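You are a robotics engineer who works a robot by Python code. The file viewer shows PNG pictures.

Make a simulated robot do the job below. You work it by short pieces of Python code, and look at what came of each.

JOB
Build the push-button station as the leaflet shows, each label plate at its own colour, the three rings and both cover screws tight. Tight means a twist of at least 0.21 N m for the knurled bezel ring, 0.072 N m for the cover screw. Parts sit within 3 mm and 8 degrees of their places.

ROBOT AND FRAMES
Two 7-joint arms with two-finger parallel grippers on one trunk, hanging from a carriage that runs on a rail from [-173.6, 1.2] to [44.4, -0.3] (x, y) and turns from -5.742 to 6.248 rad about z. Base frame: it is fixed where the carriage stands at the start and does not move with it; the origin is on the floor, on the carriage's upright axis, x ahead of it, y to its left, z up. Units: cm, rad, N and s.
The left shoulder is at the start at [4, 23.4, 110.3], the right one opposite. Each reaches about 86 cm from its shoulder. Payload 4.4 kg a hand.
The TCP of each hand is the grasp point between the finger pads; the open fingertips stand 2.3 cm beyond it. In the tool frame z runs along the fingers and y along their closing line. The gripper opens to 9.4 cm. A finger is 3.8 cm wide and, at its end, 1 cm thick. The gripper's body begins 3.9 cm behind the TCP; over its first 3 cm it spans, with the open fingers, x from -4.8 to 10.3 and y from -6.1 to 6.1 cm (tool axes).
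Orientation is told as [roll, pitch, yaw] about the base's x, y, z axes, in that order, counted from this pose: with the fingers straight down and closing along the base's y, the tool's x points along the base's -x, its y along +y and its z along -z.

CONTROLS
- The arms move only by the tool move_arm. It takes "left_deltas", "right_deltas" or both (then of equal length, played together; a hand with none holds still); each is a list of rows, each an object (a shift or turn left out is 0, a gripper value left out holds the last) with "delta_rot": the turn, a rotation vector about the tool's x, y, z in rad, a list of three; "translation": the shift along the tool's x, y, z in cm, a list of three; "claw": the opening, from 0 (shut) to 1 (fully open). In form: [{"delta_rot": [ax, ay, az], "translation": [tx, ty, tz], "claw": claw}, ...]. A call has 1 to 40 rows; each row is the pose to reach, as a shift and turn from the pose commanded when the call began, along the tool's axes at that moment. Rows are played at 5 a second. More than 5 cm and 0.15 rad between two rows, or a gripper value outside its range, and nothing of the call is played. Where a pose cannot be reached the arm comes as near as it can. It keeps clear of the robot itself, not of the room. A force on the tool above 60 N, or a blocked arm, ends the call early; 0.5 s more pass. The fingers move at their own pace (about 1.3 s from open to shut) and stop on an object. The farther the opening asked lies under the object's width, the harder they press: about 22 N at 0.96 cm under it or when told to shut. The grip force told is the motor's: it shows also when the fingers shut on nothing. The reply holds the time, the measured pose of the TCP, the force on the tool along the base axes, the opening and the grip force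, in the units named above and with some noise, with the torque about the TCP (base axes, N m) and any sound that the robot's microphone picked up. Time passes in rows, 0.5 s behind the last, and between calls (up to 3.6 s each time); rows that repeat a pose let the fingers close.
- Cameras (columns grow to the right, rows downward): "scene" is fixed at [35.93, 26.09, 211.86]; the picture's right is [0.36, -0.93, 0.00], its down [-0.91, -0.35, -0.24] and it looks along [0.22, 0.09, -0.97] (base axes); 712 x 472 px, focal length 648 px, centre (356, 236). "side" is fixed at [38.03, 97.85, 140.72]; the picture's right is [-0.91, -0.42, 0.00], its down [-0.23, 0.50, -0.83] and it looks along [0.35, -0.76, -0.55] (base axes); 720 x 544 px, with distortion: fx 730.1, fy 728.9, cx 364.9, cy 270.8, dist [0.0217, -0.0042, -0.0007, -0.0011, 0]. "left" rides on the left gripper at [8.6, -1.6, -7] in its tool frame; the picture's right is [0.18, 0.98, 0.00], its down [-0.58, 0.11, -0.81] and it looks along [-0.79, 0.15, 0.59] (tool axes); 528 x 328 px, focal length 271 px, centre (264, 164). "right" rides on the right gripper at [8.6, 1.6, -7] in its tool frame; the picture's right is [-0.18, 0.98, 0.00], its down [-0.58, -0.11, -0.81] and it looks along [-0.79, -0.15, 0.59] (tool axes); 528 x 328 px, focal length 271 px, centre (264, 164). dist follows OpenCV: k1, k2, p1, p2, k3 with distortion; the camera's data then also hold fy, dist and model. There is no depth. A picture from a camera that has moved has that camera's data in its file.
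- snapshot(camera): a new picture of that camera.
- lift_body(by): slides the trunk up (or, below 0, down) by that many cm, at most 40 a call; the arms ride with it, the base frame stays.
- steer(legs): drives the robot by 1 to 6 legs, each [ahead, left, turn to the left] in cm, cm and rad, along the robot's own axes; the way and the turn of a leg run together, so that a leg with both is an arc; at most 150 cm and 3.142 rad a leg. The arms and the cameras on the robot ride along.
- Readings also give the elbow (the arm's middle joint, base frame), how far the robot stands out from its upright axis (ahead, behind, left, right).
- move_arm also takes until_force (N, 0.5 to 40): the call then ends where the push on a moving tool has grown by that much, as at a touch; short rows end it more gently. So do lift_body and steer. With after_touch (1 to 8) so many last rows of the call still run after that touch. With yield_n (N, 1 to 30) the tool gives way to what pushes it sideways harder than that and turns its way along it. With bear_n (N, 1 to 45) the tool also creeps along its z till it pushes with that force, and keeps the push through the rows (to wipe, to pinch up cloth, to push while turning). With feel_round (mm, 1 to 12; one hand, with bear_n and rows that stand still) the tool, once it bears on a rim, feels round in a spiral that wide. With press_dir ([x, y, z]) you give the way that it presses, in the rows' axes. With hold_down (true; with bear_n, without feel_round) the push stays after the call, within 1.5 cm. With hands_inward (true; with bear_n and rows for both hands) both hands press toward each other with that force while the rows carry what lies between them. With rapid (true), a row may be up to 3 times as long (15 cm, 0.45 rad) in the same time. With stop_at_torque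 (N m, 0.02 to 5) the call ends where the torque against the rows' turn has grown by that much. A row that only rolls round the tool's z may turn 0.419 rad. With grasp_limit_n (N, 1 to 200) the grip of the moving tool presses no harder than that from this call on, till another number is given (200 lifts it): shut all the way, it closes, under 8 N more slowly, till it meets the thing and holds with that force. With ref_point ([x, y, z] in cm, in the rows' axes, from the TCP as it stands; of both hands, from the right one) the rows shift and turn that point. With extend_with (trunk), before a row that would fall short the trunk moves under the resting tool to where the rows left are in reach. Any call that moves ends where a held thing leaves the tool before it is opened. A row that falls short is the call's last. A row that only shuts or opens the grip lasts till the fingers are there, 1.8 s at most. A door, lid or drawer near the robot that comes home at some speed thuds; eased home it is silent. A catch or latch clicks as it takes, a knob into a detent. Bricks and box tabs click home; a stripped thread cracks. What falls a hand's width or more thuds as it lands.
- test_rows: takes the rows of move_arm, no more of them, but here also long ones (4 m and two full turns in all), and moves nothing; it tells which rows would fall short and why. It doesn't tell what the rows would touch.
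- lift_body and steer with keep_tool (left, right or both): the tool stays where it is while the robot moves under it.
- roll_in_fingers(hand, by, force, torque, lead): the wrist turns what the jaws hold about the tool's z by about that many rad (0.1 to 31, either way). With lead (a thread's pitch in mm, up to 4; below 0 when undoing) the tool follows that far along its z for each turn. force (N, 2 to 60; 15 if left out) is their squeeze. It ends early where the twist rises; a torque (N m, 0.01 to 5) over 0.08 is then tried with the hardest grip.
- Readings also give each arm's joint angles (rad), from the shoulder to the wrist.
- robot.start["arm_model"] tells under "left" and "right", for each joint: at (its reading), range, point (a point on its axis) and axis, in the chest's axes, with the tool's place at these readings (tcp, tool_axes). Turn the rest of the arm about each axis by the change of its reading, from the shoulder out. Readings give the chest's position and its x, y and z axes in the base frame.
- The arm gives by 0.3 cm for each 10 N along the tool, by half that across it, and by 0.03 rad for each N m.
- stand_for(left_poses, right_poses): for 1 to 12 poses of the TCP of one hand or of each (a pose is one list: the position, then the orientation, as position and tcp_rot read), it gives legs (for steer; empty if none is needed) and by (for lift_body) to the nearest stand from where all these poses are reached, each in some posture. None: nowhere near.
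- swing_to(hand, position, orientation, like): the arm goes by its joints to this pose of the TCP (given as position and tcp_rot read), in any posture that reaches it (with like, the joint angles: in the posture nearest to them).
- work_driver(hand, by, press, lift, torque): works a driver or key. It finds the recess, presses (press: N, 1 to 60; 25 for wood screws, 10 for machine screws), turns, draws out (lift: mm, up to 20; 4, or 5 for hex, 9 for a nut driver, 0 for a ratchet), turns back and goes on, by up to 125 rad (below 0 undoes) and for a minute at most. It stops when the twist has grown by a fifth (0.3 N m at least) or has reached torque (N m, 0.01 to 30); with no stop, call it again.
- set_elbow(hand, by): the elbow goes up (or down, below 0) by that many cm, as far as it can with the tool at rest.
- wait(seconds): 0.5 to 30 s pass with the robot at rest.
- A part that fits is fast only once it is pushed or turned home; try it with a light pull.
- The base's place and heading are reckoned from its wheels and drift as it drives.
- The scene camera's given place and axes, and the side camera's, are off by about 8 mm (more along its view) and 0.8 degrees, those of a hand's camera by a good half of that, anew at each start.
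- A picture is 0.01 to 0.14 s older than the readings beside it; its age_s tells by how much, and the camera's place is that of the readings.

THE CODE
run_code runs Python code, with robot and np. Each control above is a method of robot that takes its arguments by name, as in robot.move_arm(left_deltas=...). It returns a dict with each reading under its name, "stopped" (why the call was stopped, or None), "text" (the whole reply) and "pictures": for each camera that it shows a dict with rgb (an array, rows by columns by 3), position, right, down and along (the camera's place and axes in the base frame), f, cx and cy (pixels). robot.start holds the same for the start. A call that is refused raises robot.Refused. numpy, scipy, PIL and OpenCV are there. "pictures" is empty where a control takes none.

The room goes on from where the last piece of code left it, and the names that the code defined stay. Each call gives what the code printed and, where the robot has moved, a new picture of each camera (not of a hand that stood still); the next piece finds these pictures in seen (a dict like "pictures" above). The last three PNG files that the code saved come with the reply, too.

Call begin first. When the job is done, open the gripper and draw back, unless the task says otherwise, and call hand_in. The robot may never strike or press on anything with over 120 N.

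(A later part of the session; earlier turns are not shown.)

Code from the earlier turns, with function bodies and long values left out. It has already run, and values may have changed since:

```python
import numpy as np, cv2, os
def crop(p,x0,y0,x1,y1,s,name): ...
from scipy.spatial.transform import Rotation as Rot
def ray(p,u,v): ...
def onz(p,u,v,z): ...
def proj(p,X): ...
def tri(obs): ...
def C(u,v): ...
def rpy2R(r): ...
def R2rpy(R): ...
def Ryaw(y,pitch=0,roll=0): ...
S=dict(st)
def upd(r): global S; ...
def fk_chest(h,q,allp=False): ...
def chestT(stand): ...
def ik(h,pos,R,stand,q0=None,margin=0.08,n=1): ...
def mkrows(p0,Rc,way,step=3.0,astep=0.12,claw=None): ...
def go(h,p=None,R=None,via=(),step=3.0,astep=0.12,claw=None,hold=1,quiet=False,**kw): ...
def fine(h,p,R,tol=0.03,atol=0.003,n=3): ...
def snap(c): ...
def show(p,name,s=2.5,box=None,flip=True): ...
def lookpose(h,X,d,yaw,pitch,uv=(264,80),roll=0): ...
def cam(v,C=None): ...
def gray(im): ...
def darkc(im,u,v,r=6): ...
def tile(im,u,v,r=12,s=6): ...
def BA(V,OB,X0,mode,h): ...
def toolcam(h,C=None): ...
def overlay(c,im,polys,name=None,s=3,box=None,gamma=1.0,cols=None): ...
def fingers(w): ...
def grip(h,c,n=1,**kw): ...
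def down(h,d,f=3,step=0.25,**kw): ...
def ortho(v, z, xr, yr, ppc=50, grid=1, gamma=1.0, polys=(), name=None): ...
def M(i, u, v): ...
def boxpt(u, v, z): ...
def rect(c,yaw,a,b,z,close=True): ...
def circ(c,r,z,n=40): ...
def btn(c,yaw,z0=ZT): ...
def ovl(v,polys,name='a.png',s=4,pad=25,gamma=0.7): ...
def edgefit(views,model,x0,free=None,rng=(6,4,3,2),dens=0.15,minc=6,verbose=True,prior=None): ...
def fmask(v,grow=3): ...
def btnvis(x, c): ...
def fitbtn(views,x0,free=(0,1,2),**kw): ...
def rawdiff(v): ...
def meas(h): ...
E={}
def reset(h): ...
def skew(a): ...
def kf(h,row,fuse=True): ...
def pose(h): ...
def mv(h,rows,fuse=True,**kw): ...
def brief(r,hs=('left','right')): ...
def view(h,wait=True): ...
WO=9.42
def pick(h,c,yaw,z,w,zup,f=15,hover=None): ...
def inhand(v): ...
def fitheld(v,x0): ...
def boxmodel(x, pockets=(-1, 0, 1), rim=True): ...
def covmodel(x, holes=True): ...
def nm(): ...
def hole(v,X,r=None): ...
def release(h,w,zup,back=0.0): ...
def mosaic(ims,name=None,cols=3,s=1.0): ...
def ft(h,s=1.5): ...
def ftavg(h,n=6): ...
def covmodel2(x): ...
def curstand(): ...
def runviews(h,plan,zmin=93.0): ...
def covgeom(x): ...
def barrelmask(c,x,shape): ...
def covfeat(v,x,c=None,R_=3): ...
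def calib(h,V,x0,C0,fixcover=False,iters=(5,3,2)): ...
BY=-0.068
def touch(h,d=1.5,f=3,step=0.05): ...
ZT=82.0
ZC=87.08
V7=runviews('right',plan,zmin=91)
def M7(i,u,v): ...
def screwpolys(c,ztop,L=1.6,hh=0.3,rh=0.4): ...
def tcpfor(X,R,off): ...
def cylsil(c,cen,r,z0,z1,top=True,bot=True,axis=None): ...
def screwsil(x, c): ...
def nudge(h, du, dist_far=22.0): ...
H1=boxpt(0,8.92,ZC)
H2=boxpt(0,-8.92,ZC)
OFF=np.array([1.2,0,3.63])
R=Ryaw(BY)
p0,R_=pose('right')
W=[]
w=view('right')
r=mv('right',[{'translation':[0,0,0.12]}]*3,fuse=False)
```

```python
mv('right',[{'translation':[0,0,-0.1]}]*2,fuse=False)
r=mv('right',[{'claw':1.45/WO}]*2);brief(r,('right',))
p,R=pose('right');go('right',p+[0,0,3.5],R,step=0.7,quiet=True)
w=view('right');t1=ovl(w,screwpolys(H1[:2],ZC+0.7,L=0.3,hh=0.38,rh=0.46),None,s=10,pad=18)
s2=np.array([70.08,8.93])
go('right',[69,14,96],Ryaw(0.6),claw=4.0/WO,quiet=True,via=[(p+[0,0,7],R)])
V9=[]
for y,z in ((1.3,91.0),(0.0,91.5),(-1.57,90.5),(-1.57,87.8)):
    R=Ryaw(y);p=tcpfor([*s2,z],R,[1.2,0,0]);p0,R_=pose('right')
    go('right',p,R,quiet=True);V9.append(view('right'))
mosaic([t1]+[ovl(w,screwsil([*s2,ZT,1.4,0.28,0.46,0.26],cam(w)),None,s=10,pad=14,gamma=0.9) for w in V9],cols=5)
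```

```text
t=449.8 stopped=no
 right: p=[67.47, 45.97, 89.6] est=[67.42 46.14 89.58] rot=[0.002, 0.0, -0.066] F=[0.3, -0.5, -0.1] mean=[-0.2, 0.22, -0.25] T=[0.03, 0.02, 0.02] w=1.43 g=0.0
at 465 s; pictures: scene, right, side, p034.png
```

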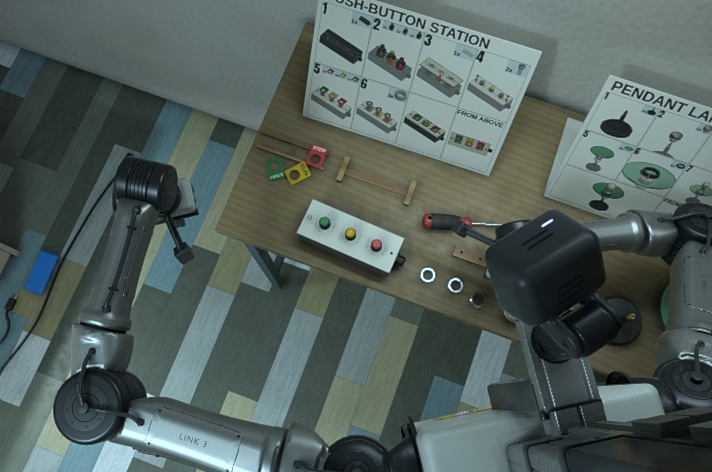

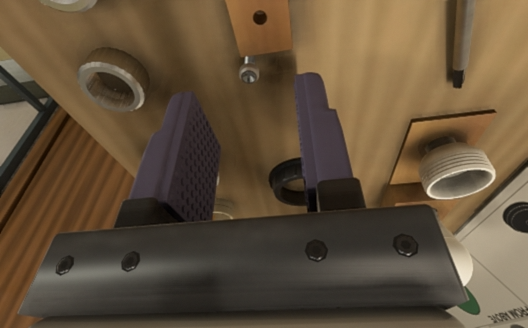

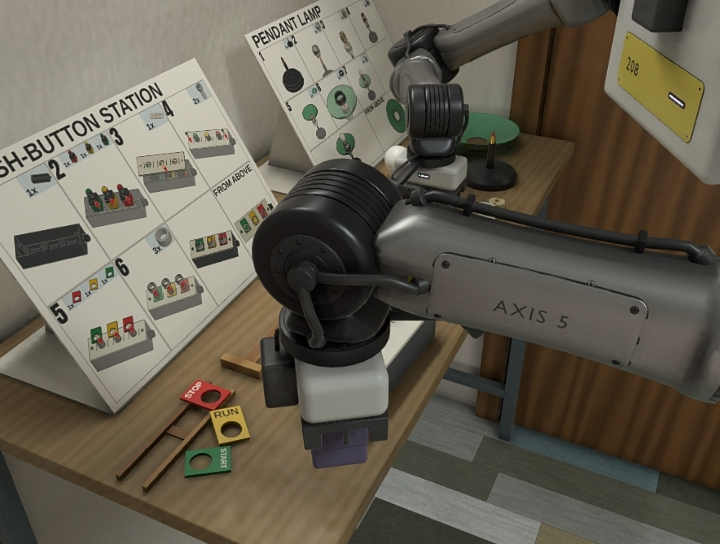

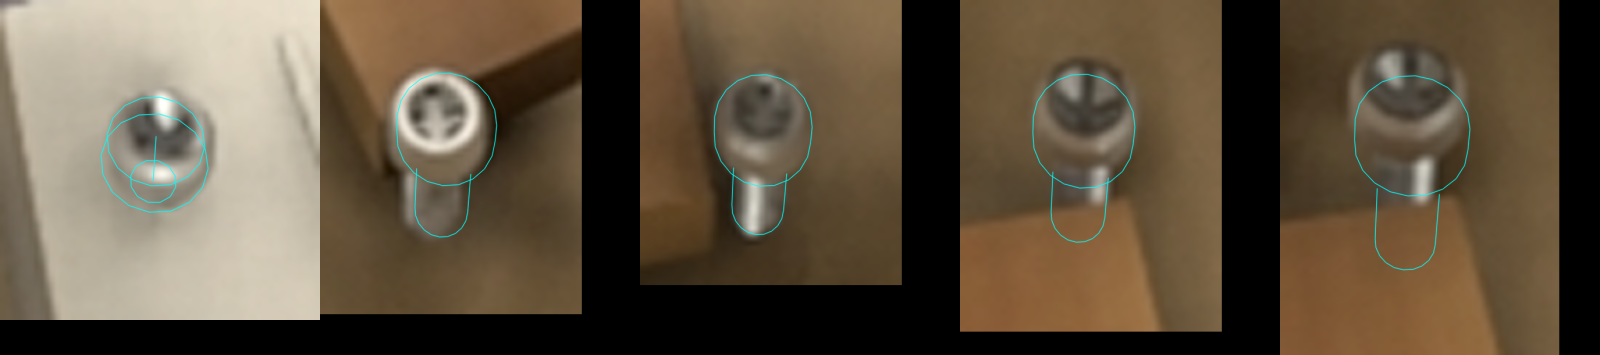

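```python
print(S['right_joint angles'],S['right_elbow'],E['right']['inn'],[ (w['tp']-w['mp'][0]) for w in V9])
s2=np.array([70.06,8.86])
R=Ryaw(-1.57);p=tcpfor([*s2,87.0],R,[1.2,0,0])
go('right',p,R,claw=2.4/WO,step=1.0,hold=4)
v0=view('right')
go('right',[p[0],p[1],86.3],R,step=0.3,until_force=3)
v=view('right')
mosaic([ovl(w,screwsil([*s2,ZT,1.4,0.25,0.46,0.26],cam(w))+[rect([70.94,13.05],0,2.4,7,83.0)],None,s=7,pad=30,gamma=0.8) for w in (v0,v)],cols=2)
```

```text
[0.902, 0.644, -1.363, 2.26, -2.115, 1.731, 0.49] [83.01, -22.16, 100.3] [-0.101 -0.03  -0.05  -0.002 -0.004  0.005] [array([-0.   ,  0.007, -0.063]), array([-0.045, -0.029, -0.066]), array([ 0.023,  0.055, -0.054]), array([0.111, 0.031, 0.005])]
t=466.9 stopped=no
 right: p=[70.04, 7.64, 87.04] est=[70.06  7.66 87.01] rot=[0.002, -0.001, -1.565] F=[-0.9, 0.0, -0.1] mean=[0.37, 0.1, -0.23] T=[-0.02, 0.0, -0.03] w=2.92 g=0.1
t=468.5 stopped=no
 right: p=[70.19, 7.68, 86.14] est=[70.09  7.66 86.27] rot=[0.002, -0.001, -1.565] F=[-0.5, -0.1, -0.5] mean=None T=[-0.02, 0.01, -0.02] w=2.45 g=0.1
at 469 s; pictures: scene, right, side, p035.png
```

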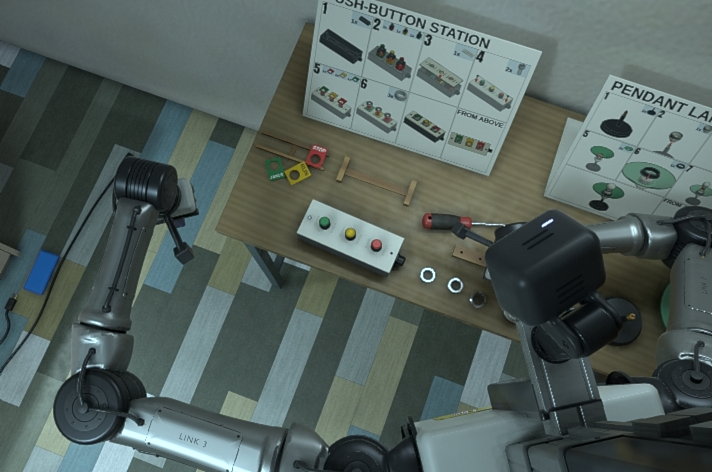

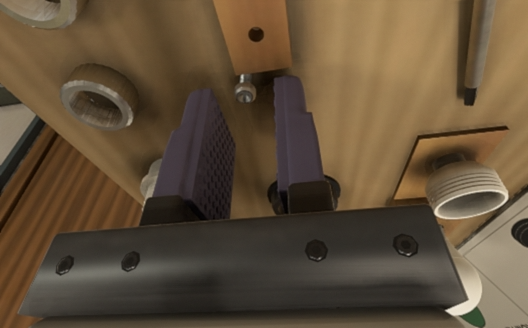

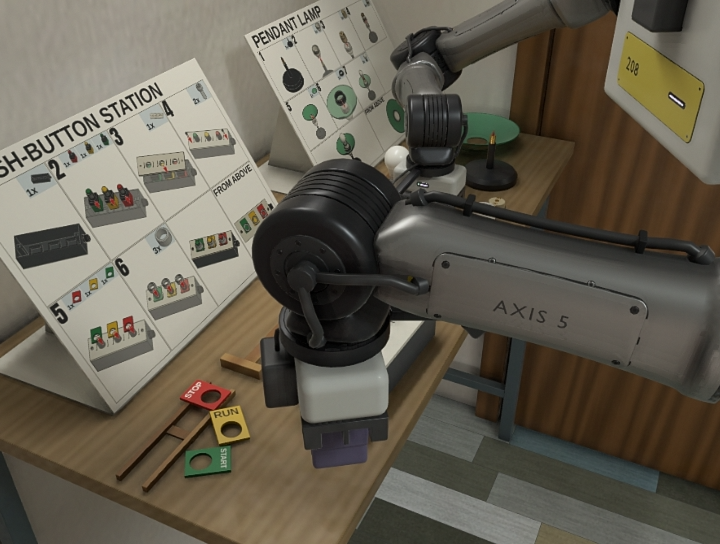

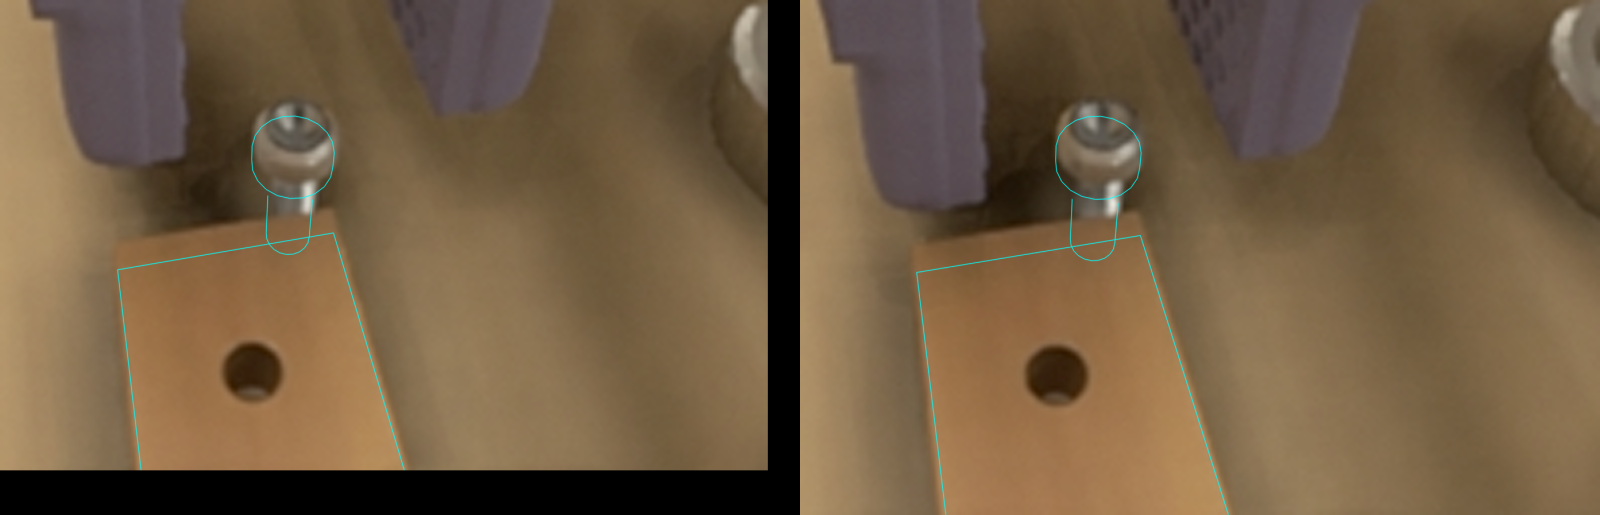

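```python
def elbow(h,by):
    r=upd(robot.set_elbow(hand=h,by=by));print(r['stopped'],r[h+'_elbow'],r[h+'_joint angles'],meas(h)[0]-E[h]['p']);return r
p,R=pose('right');go('right',p+[0,0,1.5],R,quiet=True)
elbow('right',10)
s2=np.array([70.06,8.83]);OFF=np.array([1.35,0,3.63])
R=Ryaw(-1.57);p=tcpfor([*s2,87.0],R,[1.35,0,0])
go('right',p,R,step=0.5,quiet=True)
go('right',[p[0],p[1],86.3],R,step=0.5,quiet=True)
go('right',[p[0],p[1],85.68],R,step=0.1,until_force=3)
v=view('right');print(S['right_elbow'])
ovl(v,screwsil([*s2,ZT,1.4,0.25,0.46,0.26],cam(v))+[[tcp for tcp in (v['tp']+v['tR']@np.array(a) for a in pl)] for pl in fingers(v['w'])],nm(),s=5,pad=10,gamma=0.7);
```

```text
None [87.32, -19.19, 111.03] [1.316, 0.641, -1.826, 2.26, -1.995, 1.4, 0.661] [ 0.005  0.045 -0.047]
t=474.1 stopped=no
 right: p=[70.02, 7.46, 85.56] est=[70.05  7.48 85.66] rot=[0.003, -0.002, -1.566] F=[0.2, 0.2, 0.2] mean=None T=[0.0, -0.01, 0.0] w=2.45 g=0.0
[86.93, -19.15, 109.31]
at 475 s; pictures: scene, right, side, p036.png
```

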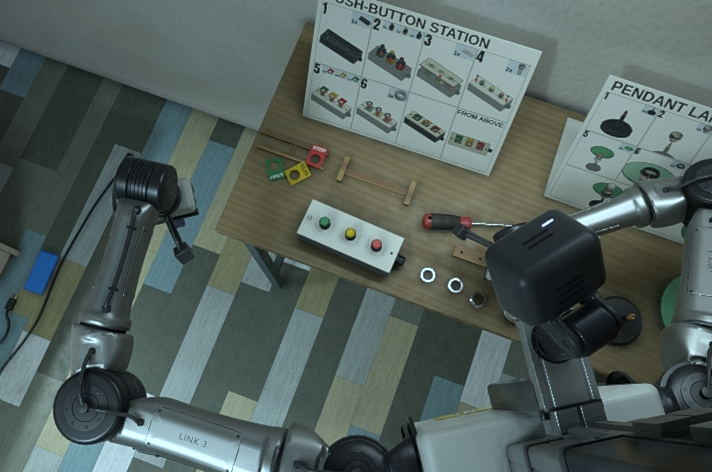

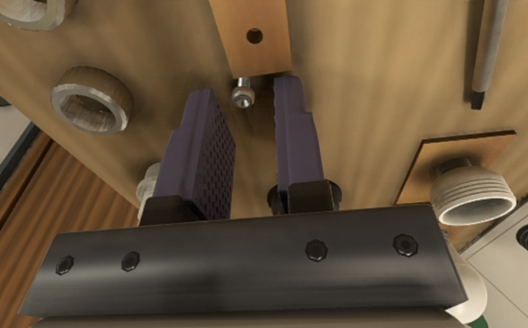

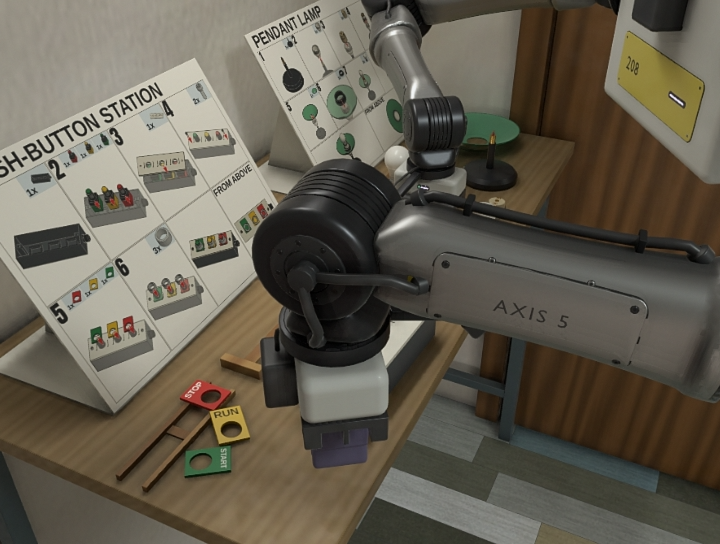

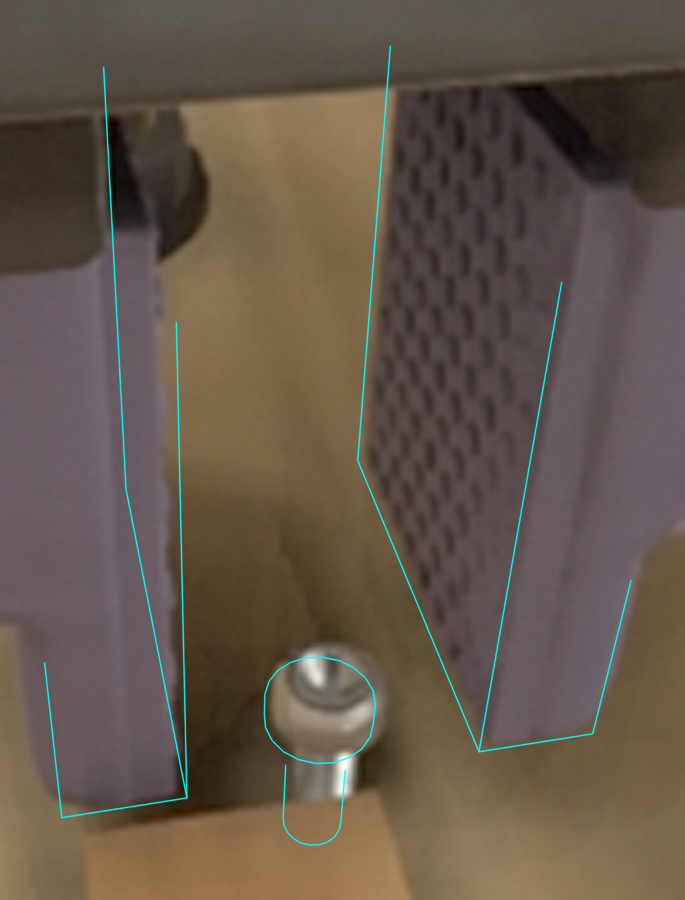

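```python
mv('right',[{'translation':[0,-0.08,0]}]*2)
v=view('right')
r=mv('right',[{'claw':0.0}]*2,grasp_limit_n=5);brief(r,('right',))
v0=view('right')
r=mv('right',[{'claw':0.0}]*2,grasp_limit_n=15);brief(r,('right',))
p,R=pose('right');go('right',p+[0,0,2],R,step=0.5)
v2=view('right')
box=(205,50,290,140)
mosaic([overlay(toolcam('right'),w['rgb'],[[[o,0,1.8],[o,0,3.6]]],None,s=6,box=box,gamma=0.7)[::-1,::-1] for w,o in ((v,1.35),(v0,1.35),(v2,1.35))],cols=3)
```

```text
t=477.4 stopped=no
 right: p=[70.03, 7.45, 85.56] est=[69.97  7.48 85.66] rot=[0.003, -0.002, -1.566] F=[-0.9, -0.1, -0.2] mean=[0.14, 0.03, -0.06] T=[-0.01, -0.03, 0.01] w=0.81 g=12.1
t=478.6 stopped=no
 right: p=[70.03, 7.45, 85.56] est=[69.97  7.48 85.66] rot=[0.003, -0.002, -1.566] F=[0.0, 0.1, -0.5] mean=[-0.25, 0.05, 0.14] T=[0.0, -0.01, 0.02] w=0.8 g=16.6
t=479.7 stopped=no
 right: p=[70.03, 7.47, 87.74] est=[69.98  7.48 87.68] rot=[0.003, -0.002, -1.566] F=[-0.4, 0.7, 0.5] mean=None T=[-0.03, 0.0, 0.03] w=0.8 g=16.4
at 480 s; pictures: scene, right, side, p037.png
```

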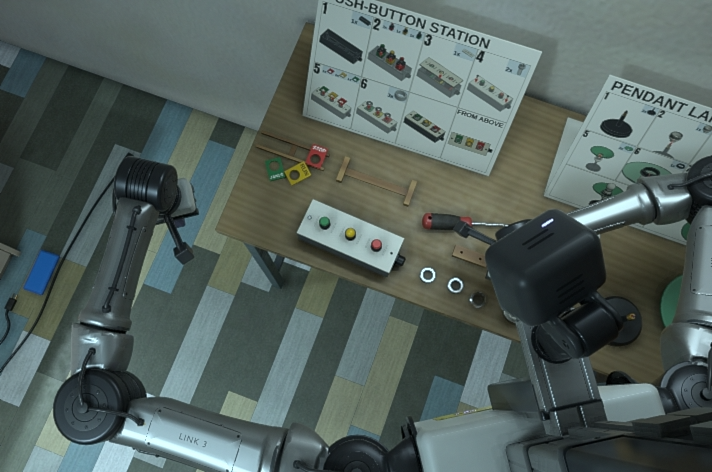

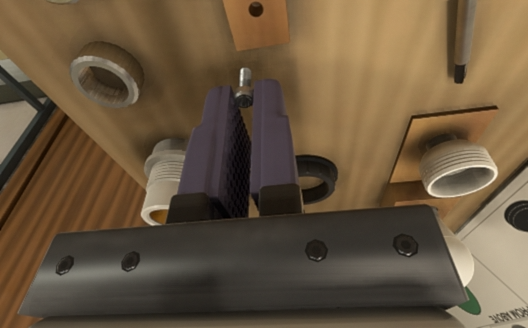

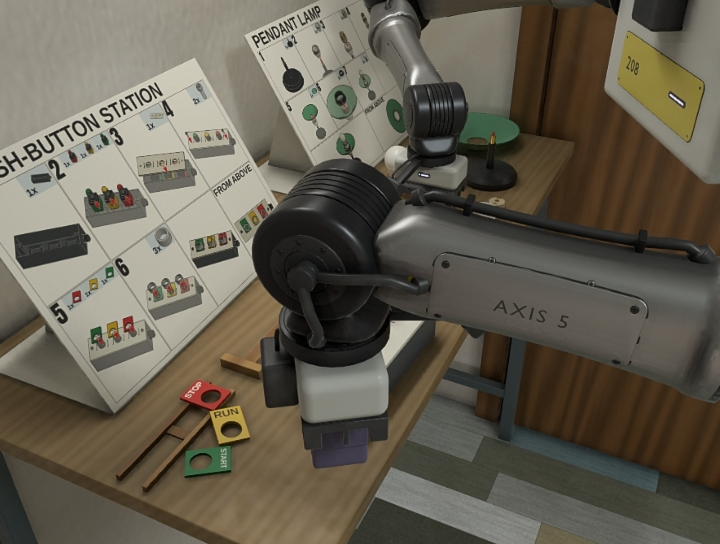

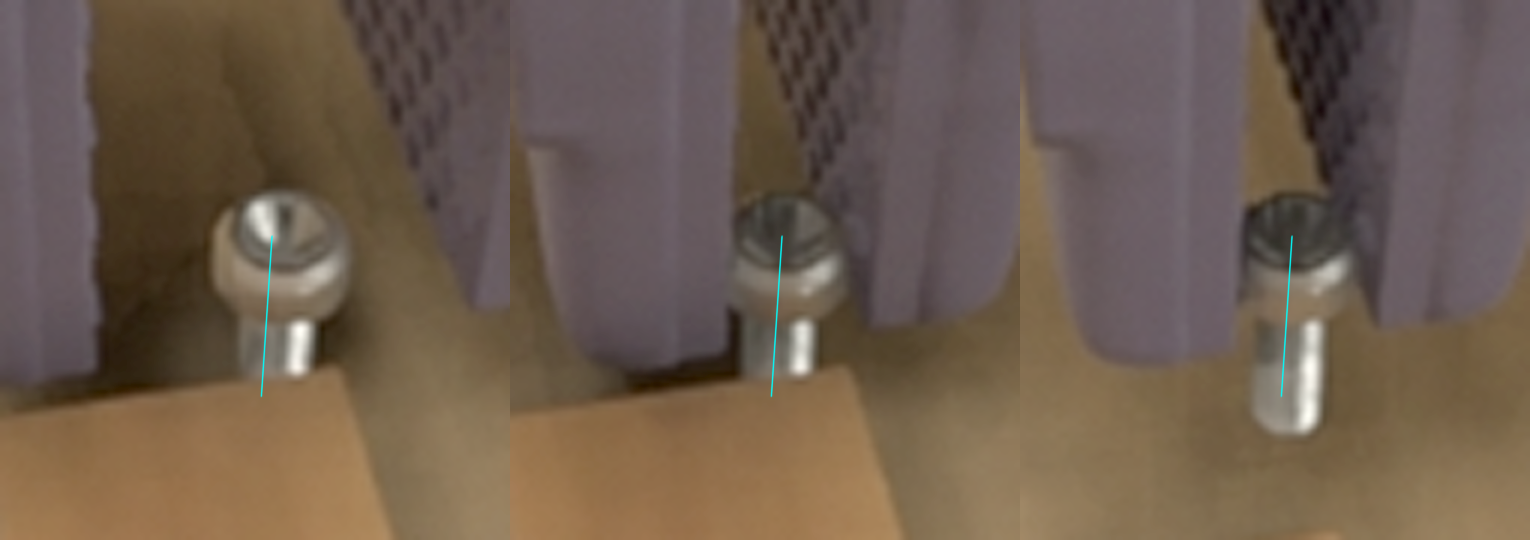

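```python
OFF=np.array([1.40,-0.01,3.67])
R=Ryaw(BY)
p0,R_=pose('right')
go('right',tcpfor(H2+[0,0,5],R,OFF),R,via=[(p0+[0,0,8],R_)],step=2.5)
W=[]
for dz,dy in ((4,0.1),(3.3,-0.1),(2.6,0.0),(1.8,0),(1.1,0)):
    Rr=Ryaw(BY+dy);go('right',tcpfor(H2+[0,0,dz],Rr,OFF),Rr,quiet=True);w=view('right');W.append(w)
    print(hole(w,H2)[0]-H2,E['right']['inn'])
mosaic([ovl(w,[circ(H2,0.26,ZC,20),[w['tp']+w['tR']@OFF]],None,s=7,pad=18) for w in W],cols=5);print(S['right_elbow'])
```

```text
t=484.2 stopped=no
 right: p=[66.37, 28.3, 95.65] est=[66.36 28.32 95.69] rot=[-0.002, -0.003, -0.064] F=[-1.1, -0.3, 0.4] mean=None T=[-0.01, -0.01, 0.0] w=0.8 g=17.1
[-0.022 -0.028  0.   ] [-0.016  0.083  0.01  -0.002 -0.003 -0.005]
[-0.073 -0.026  0.   ] [ 0.021  0.002 -0.09  -0.002 -0.003  0.006]
[ 0.008 -0.089  0.   ] [-0.104 -0.007  0.09   0.     0.007 -0.005]
[-0.042 -0.058  0.   ] [ 0.166  0.003  0.03   0.003 -0.002 -0.003]
[-0.024 -0.042  0.   ] [-0.064 -0.017  0.03   0.003 -0.002 -0.003]
[82.96, 0.87, 114.73]
at 490 s; pictures: scene, right, side, p038.png
```

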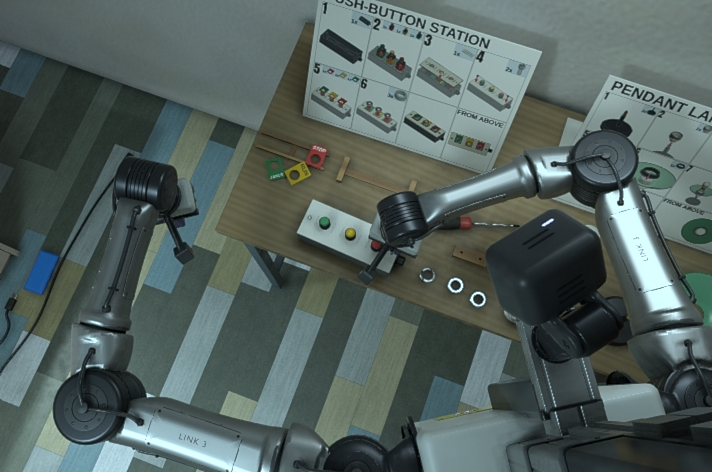

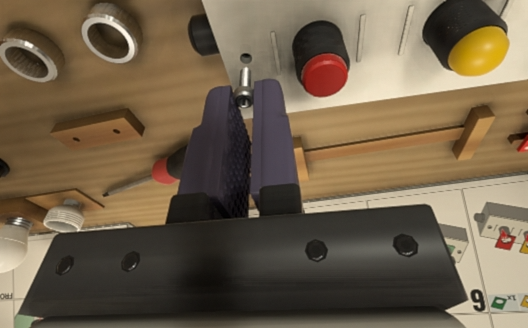

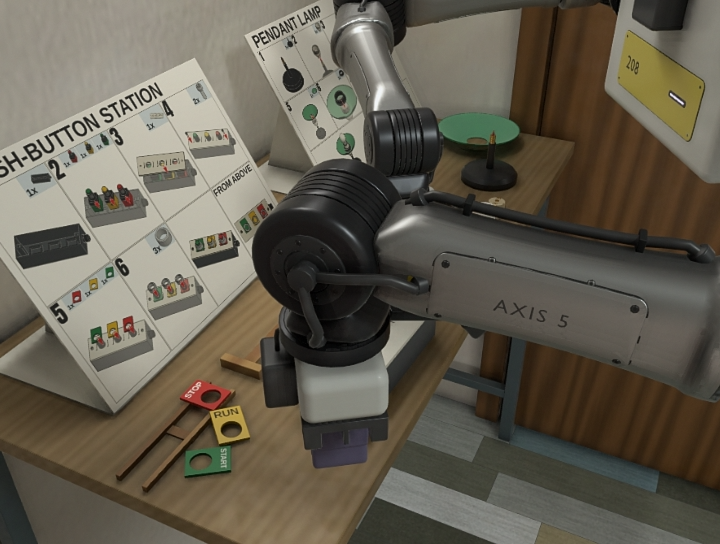

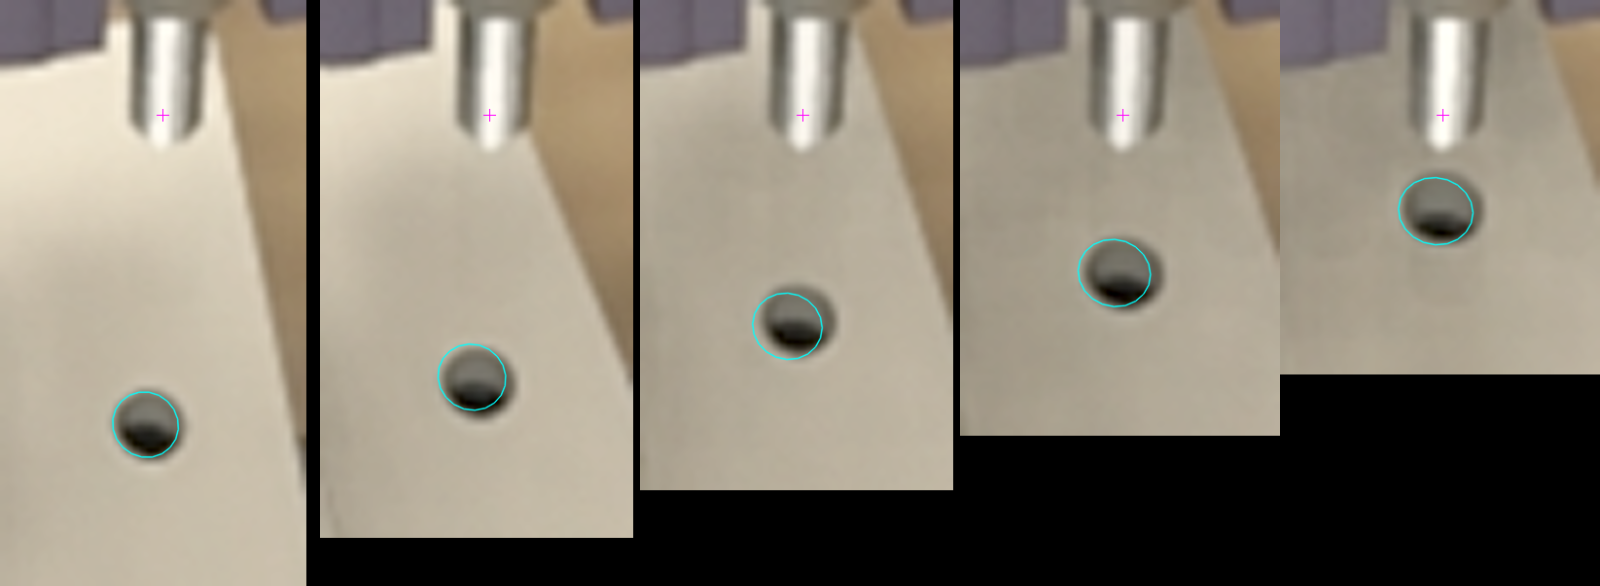

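```python
go('right',tcpfor(H2+[-0.01,-0.015,0.4],R,OFF),R,step=0.2,quiet=True)
r=down('right',1.7,f=2.5,step=0.05)
w=view('right');print('tip z',(w['tp']+w['tR']@OFF)-H2,'fingertip above cover',w['tp'][2]-2.3-ZC)
ovl(w,[circ(H2,0.26,ZC,20),[w['tp']+w['tR']@OFF]],nm(),s=10,pad=30);
```

```text
t=498.5 stopped=stopped in row 34 (right hand): the force on the tool changed by as mu
 right: p=[66.42, 28.29, 89.64] est=[66.36 28.29 89.64] rot=[0.003, 0.0, -0.071] F=[-1.0, -1.2, 0.9] mean=None T=[0.0, 0.04, 0.03] w=0.81 g=12.8
  * stopped in row 34 (right hand): the force on the tool changed by as much as was asked; the commanded pose now lies on the row's line, as far along as the tool got
tip z [-0.017 -0.039 -1.11 ] fingertip above cover 0.2600000000000051
at 499 s; pictures: scene, right, side, p039.png
```

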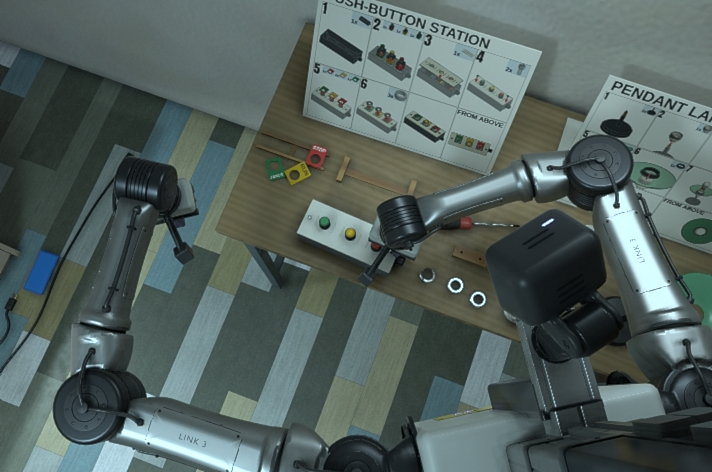

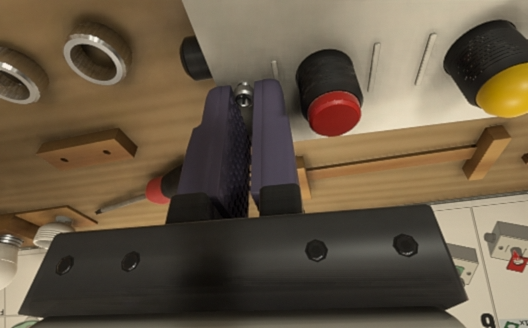

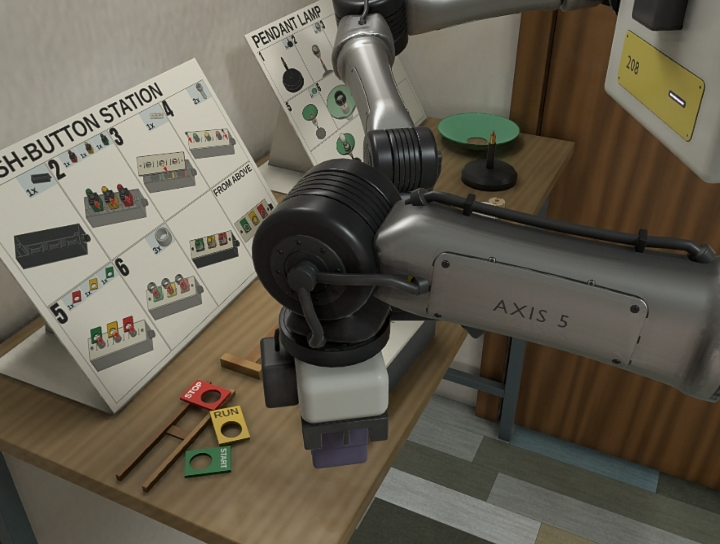

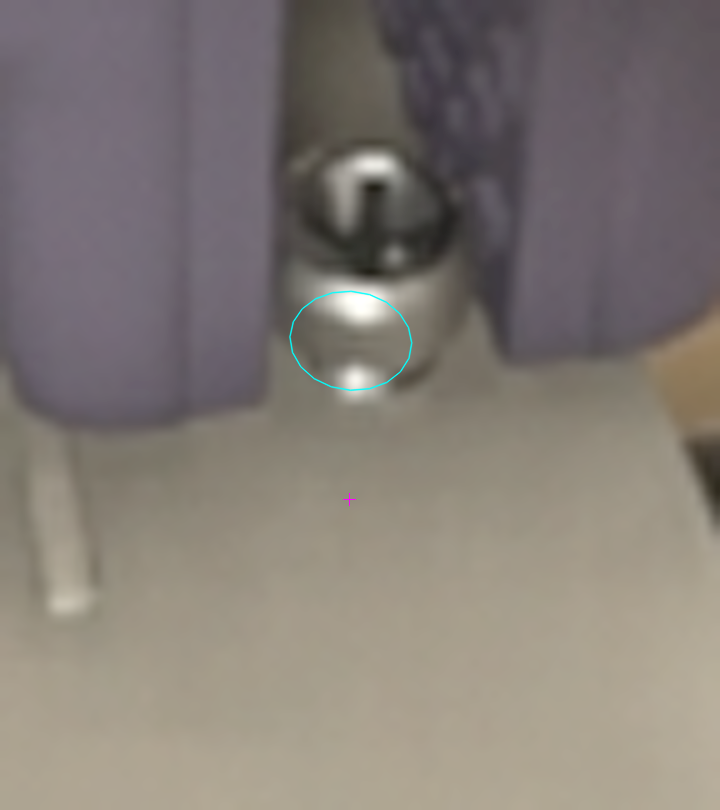

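```python
r=mv('right',[{'claw':1.45/WO}]*2,grasp_limit_n=200);brief(r,('right',))
p,R=pose('right');go('right',p+[0,0,5],R,step=0.7,quiet=True)
go('right',[72,20,97],Ryaw(0.2),claw=1,quiet=True)
plan=[([76.5,16,83.5],22,0.3,0.6,(264,60)),([76.5,16,83.5],21,0.3,-0.15,(264,60)),([76.5,17,83.5],21,1.2,0.3,(264,90)),([76.5,17,83.5],20,1.88,0.3,(264,100))]
V10=runviews('right',plan,zmin=91);print(S['right_elbow'],S['right_joint angles'])
mosaic([w['rgb'][:215] for w in V10],cols=2,s=1.5)
```

```text
t=500.2 stopped=no
 right: p=[66.42, 28.29, 89.64] est=[66.36 28.29 89.64] rot=[0.003, 0.0, -0.071] F=[-0.6, -1.2, 0.3] mean=[-0.06, -0.21, 0.53] T=[0.02, 0.0, 0.02] w=1.41 g=0.1
skip [76.5, 17, 83.5] 1.88 0.3 0.5312994166707294
[87.41, -9.81, 117.18] [1.524, 0.407, -1.813, 1.826, -1.47, 1.546, -2.379]
at 514 s; pictures: scene, right, side, p040.png
```

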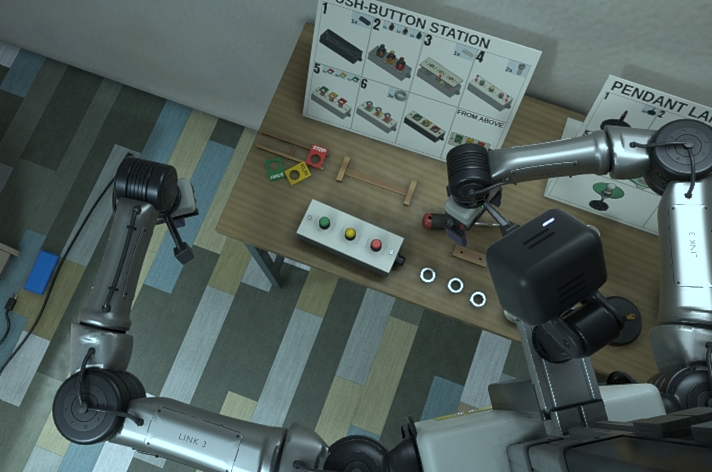

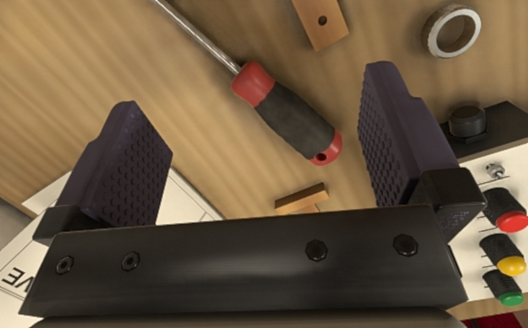

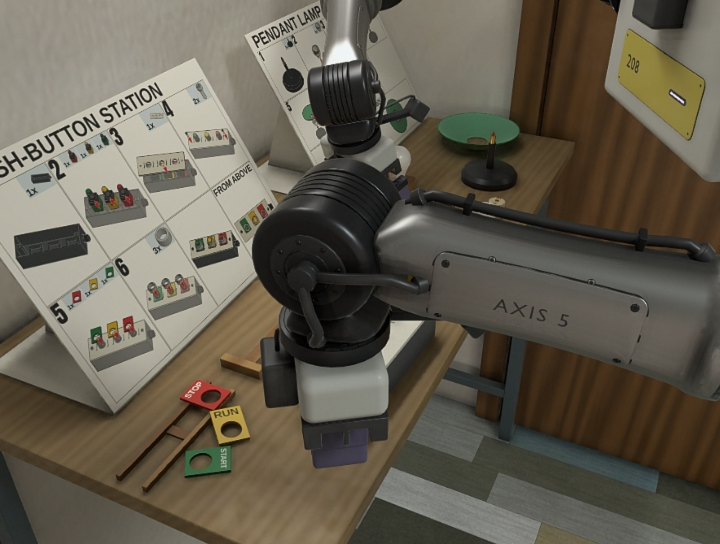

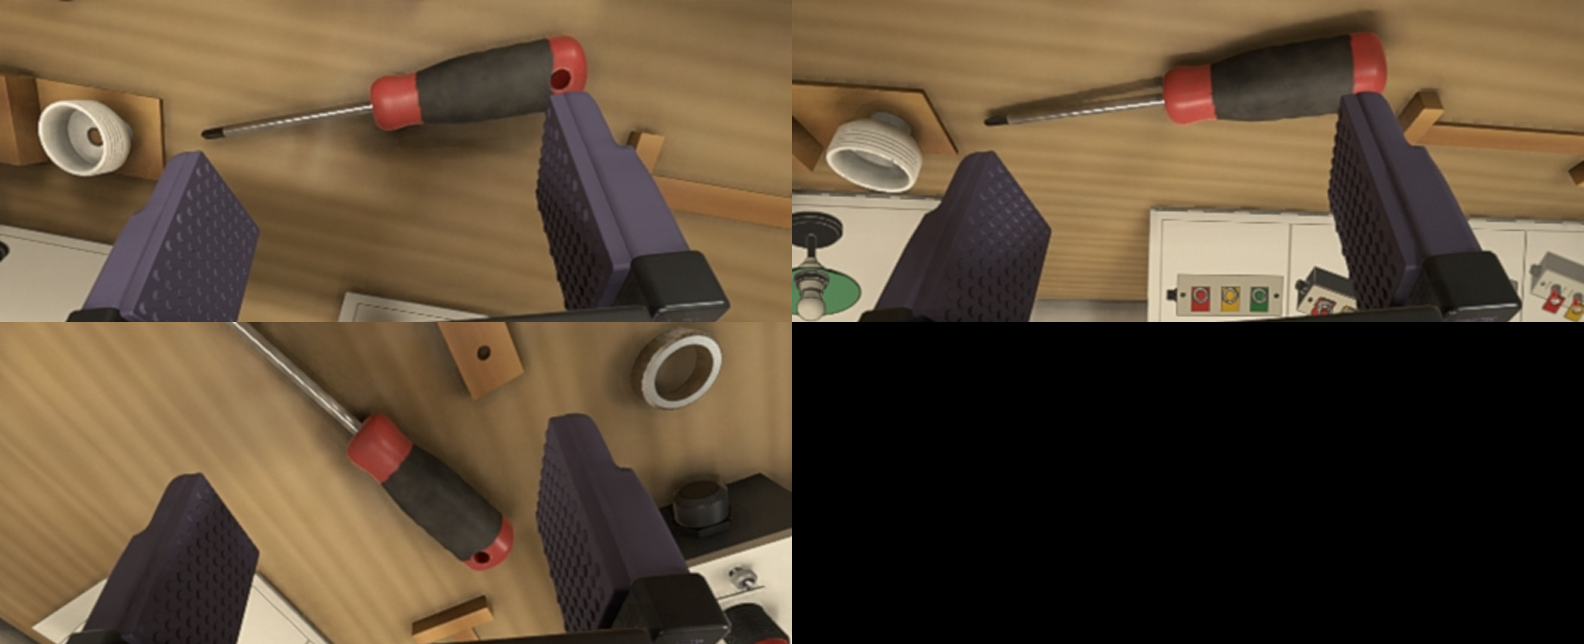

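```python
def M10(i,u,v): return (cam(V10[i]),(u-792*(i%2)+.5)/1.5-.5,(v-322*(i//2)+.5)/1.5-.5)
tip,e=tri([M10(0,202,135),M10(1,985,123),M7(3,978,368)]);print(tip,e)
def revsil(c,A,u,prof):
    # silhouette lines of a body of revolution: axis point A (tip), direction u (toward the butt), prof=[(s,r),...]
    L=[[],[]]
    for s,r in prof:
        X=A+u*s;n=np.cross(u,X-c['position']);n/=np.linalg.norm(n);L[0].append(X+n*r);L[1].append(X-n*r)
    return L
def axisdir(az,el): return np.array([np.cos(az)*np.cos(el),np.sin(az)*np.cos(el),np.sin(el)])
SS=[10.7,11.2,12.4,13.2,14.5,16,17.5,18.7,19.5]
def drvmodel(x,c):
    A=x[:3];u=axisdir(x[3],x[4])
    return revsil(c,A,u,[(1.5,x[5]),(9.6,x[5])])+revsil(c,A,u,list(zip(SS,x[6:])))
vs=V10+[V7[2],V7[3],V7[4]];vs=[fmask(w,4) for w in vs];cs=[cam(w) for w in vs]
xd=np.array([*tip,np.arctan2(19.4,-6.3),0.05,0.3,1.3,1.38,1.25,1.3,1.5,1.68,1.75,1.7,1.6])
xd=edgefit(vs,lambda x,k:drvmodel(x,cs[k]),xd,rng=(5,3,2),dens=0.2,prior=[.5,5,.5]+[0.05]*12)
A=xd[:3];u=axisdir(xd[3],xd[4]);print(A,u,A+u*10,A+u*20.5)
mosaic([ovl(w,drvmodel(xd,c)+[[A],[A+u*10],[A+u*20.5]],None,s=2.6,pad=10) for w,c in zip(vs,cs)],cols=2)
```

```text
[80.54   5.233 82.663] [0.02, 0.06, 0.06]
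fit [80.43   5.192 82.833  1.87   0.041  0.002  1.275  1.363  1.22   1.369  1.621  1.671  1.684  1.694  1.657] n 926 med 0.27 inl 0.84
[80.43   5.192 82.833] [-0.294  0.955  0.041] [77.487 14.74  83.24 ] [74.398 24.767 83.668]
at 514 s; pictures: p041.png
```

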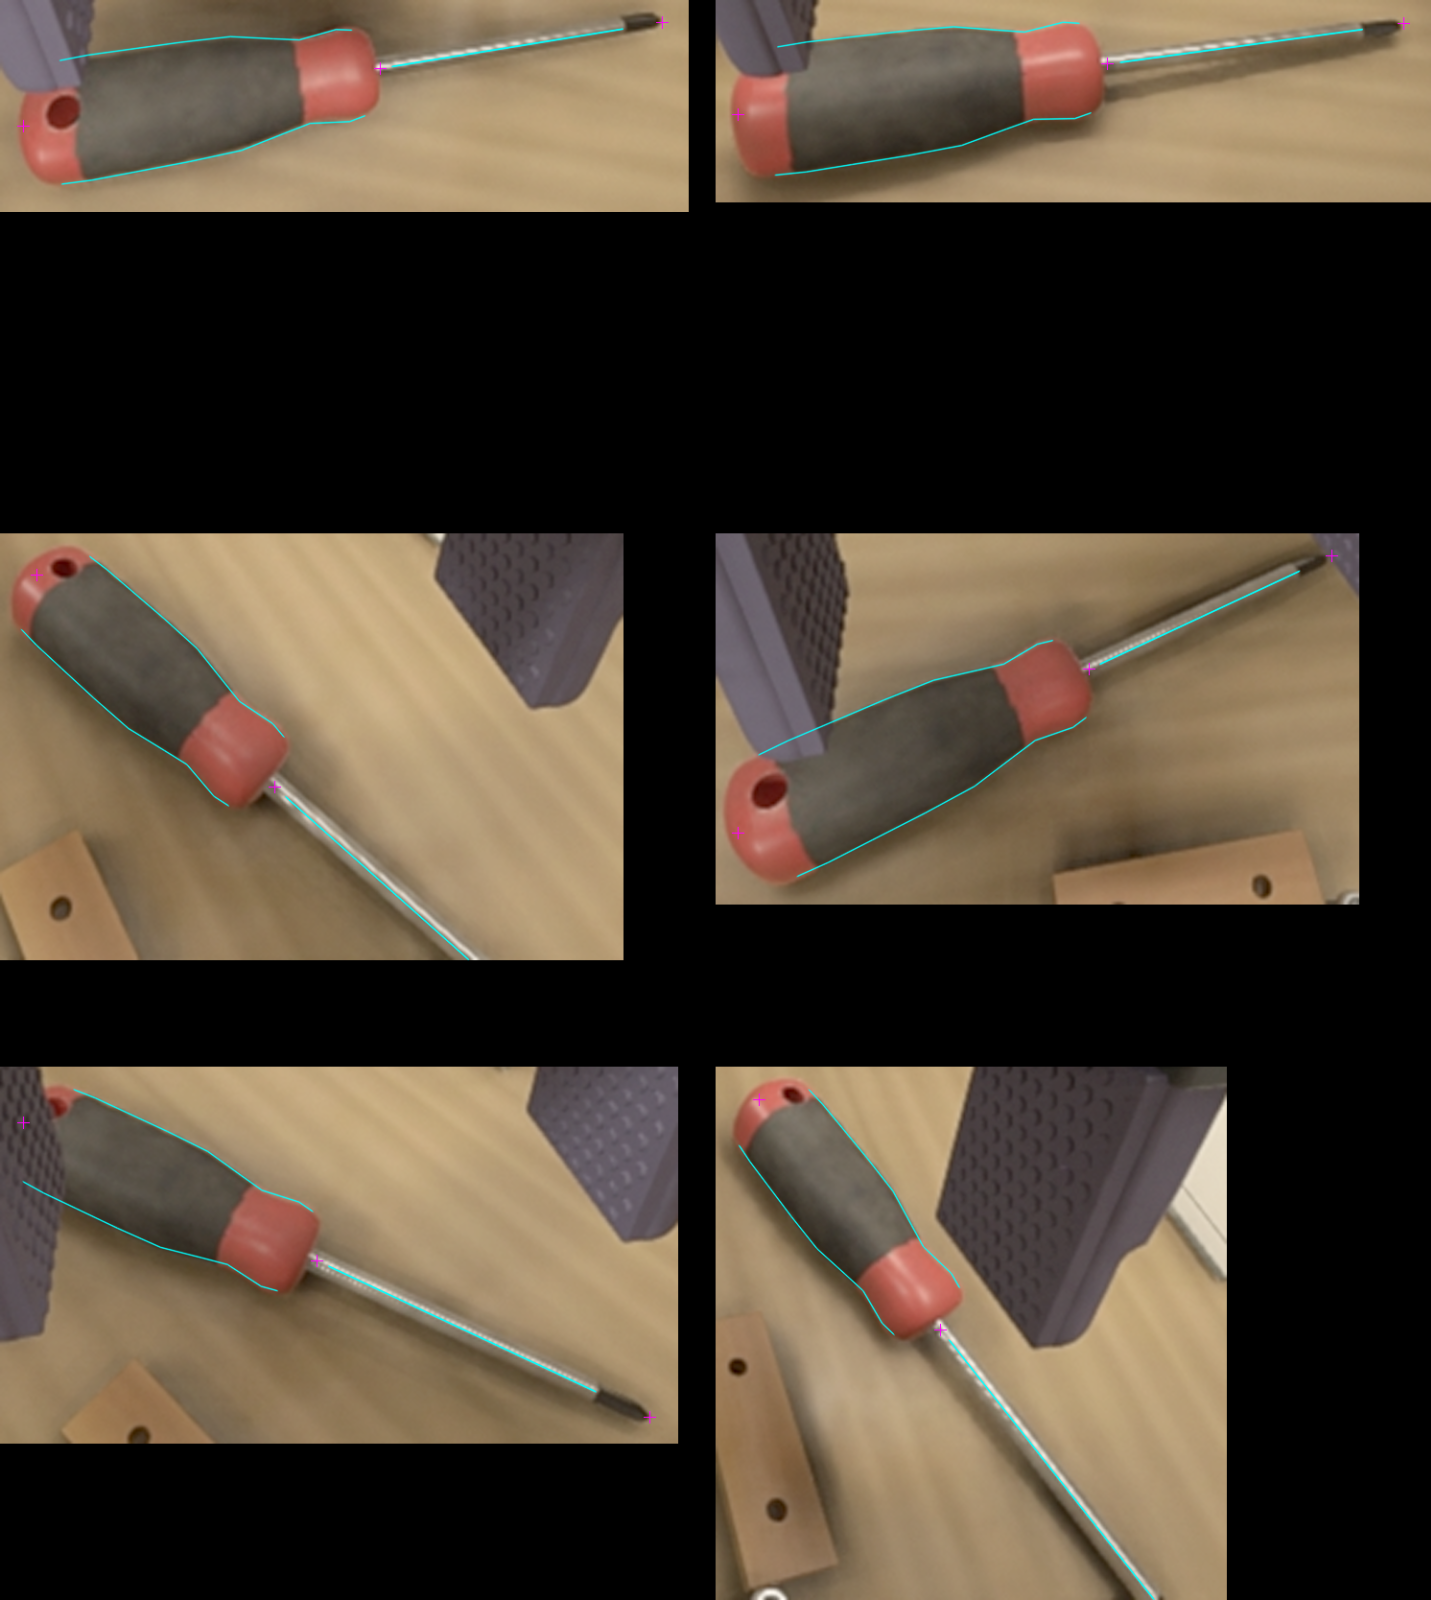

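```python
DT=np.array([80.5,5.25,82.72]);DU=np.array([74.4,24.8,83.7])-DT;DU/=np.linalg.norm(DU);print(DU)
def frame(xax,zax):
    z=np.array(zax,float);z/=np.linalg.norm(z);x=np.array(xax,float);x=x-z*(x@z);x/=np.linalg.norm(x);return np.array([x,np.cross(z,x),z]).T
Rpick=frame(-DU,np.array([0,0,-1.])+DU*DU[2]);Ppick=DT+DU*12.9;print(Ppick,R2rpy(Rpick))
def pathik(h,way,q,n=6,pr=True):
    for (pa,Ra),(pb,Rb) in zip(way[:-1],way[1:]):
        rv=Rot.from_matrix(Ra.T@Rb).as_rotvec()
        for s in np.linspace(0,1,n+1)[1:]:
            e,q=ik(h,np.array(pa)*(1-s)+np.array(pb)*s,Ra@Rot.from_rotvec(rv*s).as_matrix(),curstand(),q)
            c,Rc=chestT(curstand())
            if pr: print(round(e,2),q.round(2),(c+Rc@fk_chest(h,q,True)[2][3]).round(0))
    return q
qA=np.array(S['right_joint angles']);qB=qA.copy();qB[4]+=np.pi;qB[5]*=-1;qB[6]+=np.pi
for nme,q0 in(('A',qA),('B',qB)):
    for phi in(1.2,2.7):
        print(nme,phi);e,q=ik('right',Ppick,Rpick,curstand(),q0);print(round(e,2),q)
        Rh=frame([0,0,-1],[np.cos(phi),np.sin(phi),0])
        q=pathik('right',[(Ppick,Rpick),(Ppick+[-3,3,16],Rpick)],q,n=1)
        pathik('right',[(Ppick+[-3,3,16],Rpick),([66,32,108],Rh)],q,n=5)
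```

```text
[-0.298  0.954  0.048]
[76.662 17.55  83.337] [ 0.    -0.048  1.873]
A 1.2
0.0 [ 1.599  0.333 -2.222  1.824 -1.738  0.898 -2.922]
0.0 [ 1.85  0.33 -2.03  1.96 -1.45  1.09 -2.92] [ 86.  -8. 129.]
0.0 [ 1.82  0.39 -1.95  2.08 -1.77  0.94 -2.6 ] [ 87. -10. 127.]
0.0 [ 1.69  0.44 -1.83  2.18 -2.2   0.95 -2.25] [ 88. -11. 123.]
0.0 [ 1.51  0.43 -1.71  2.24 -2.65  1.05 -1.99] [ 88. -10. 117.]
3.19 [ 0.72  0.24 -0.95  2.23 -2.78  1.21 -2.68] [ 76. -10.  93.]
6.78 [ 0.47  0.09 -0.76  2.17 -2.78  0.89 -2.92] [68. -9. 88.]
A 2.7
0.0 [ 1.599  0.333 -2.222  1.824 -1.738  0.898 -2.922]
0.0 [ 1.85  0.33 -2.03  1.96 -1.45  1.09 -2.92] [ 86.  -8. 129.]
2.48 [ 1.72  0.43 -1.85  2.03 -1.57  0.97 -2.92] [ 88. -11. 124.]
4.79 [ 1.97  0.35 -2.19  2.08 -1.57  0.32 -2.92] [ 85.  -9. 132.]
0.0 [ 2.11  0.15 -2.49  1.84 -2.48 -0.59 -2.03] [ 81.  -4. 137.]
0.0 [ 1.94  0.2  -2.34  1.73 -2.48 -0.78 -2.18] [ 84.  -4. 131.]
0.0 [ 1.77  0.18 -2.21  1.59 -2.47 -1.01 -2.29] [ 85.  -2. 126.]
B 1.2
0.0 [ 1.39   0.442 -1.939  1.823  1.274 -1.143  0.152]
0.0 [ 1.63  0.4  -1.77  1.96  1.55 -1.34  0.23] [ 88.  -9. 121.]
0.0 [ 1.58  0.45 -1.69  2.08  1.29 -1.19  0.47] [ 88. -11. 120.]
0.0 [ 1.48  0.46 -1.61  2.18  0.93 -1.12  0.74] [ 88. -12. 117.]
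0.0 [ 1.33  0.44 -1.53  2.24  0.51 -1.14  0.97] [ 87. -11. 111.]
0.0 [ 1.16  0.36 -1.48  2.25  0.08 -1.19  1.14] [ 85.  -9. 106.]
0.0 [ 1.02  0.26 -1.46  2.18 -0.36 -1.2   1.29] [ 81.  -7. 101.]
B 2.7
0.0 [ 1.39   0.442 -1.939  1.823  1.274 -1.143  0.152]
0.0 [ 1.63  0.4  -1.77  1.96  1.55 -1.34  0.23] [ 88.  -9. 121.]
0.0 [ 1.54  0.47 -1.64  1.95  1.61 -1.16  0.02] [ 88. -12. 119.]
0.0 [ 1.42  0.49 -1.51  1.92  1.75 -1.01 -0.25] [ 88. -13. 115.]
0.0 [ 1.25  0.46 -1.34  1.84  1.94 -0.94 -0.58] [ 87. -12. 109.]
0.0 [ 1.07  0.37 -1.16  1.73  2.13 -0.98 -0.9 ] [ 84. -10. 104.]
0.0 [ 0.94  0.21 -1.01  1.59  2.31 -1.1  -1.19] [80. -6. 99.]
at 514 s; pictures: none, as the robot has not moved
```

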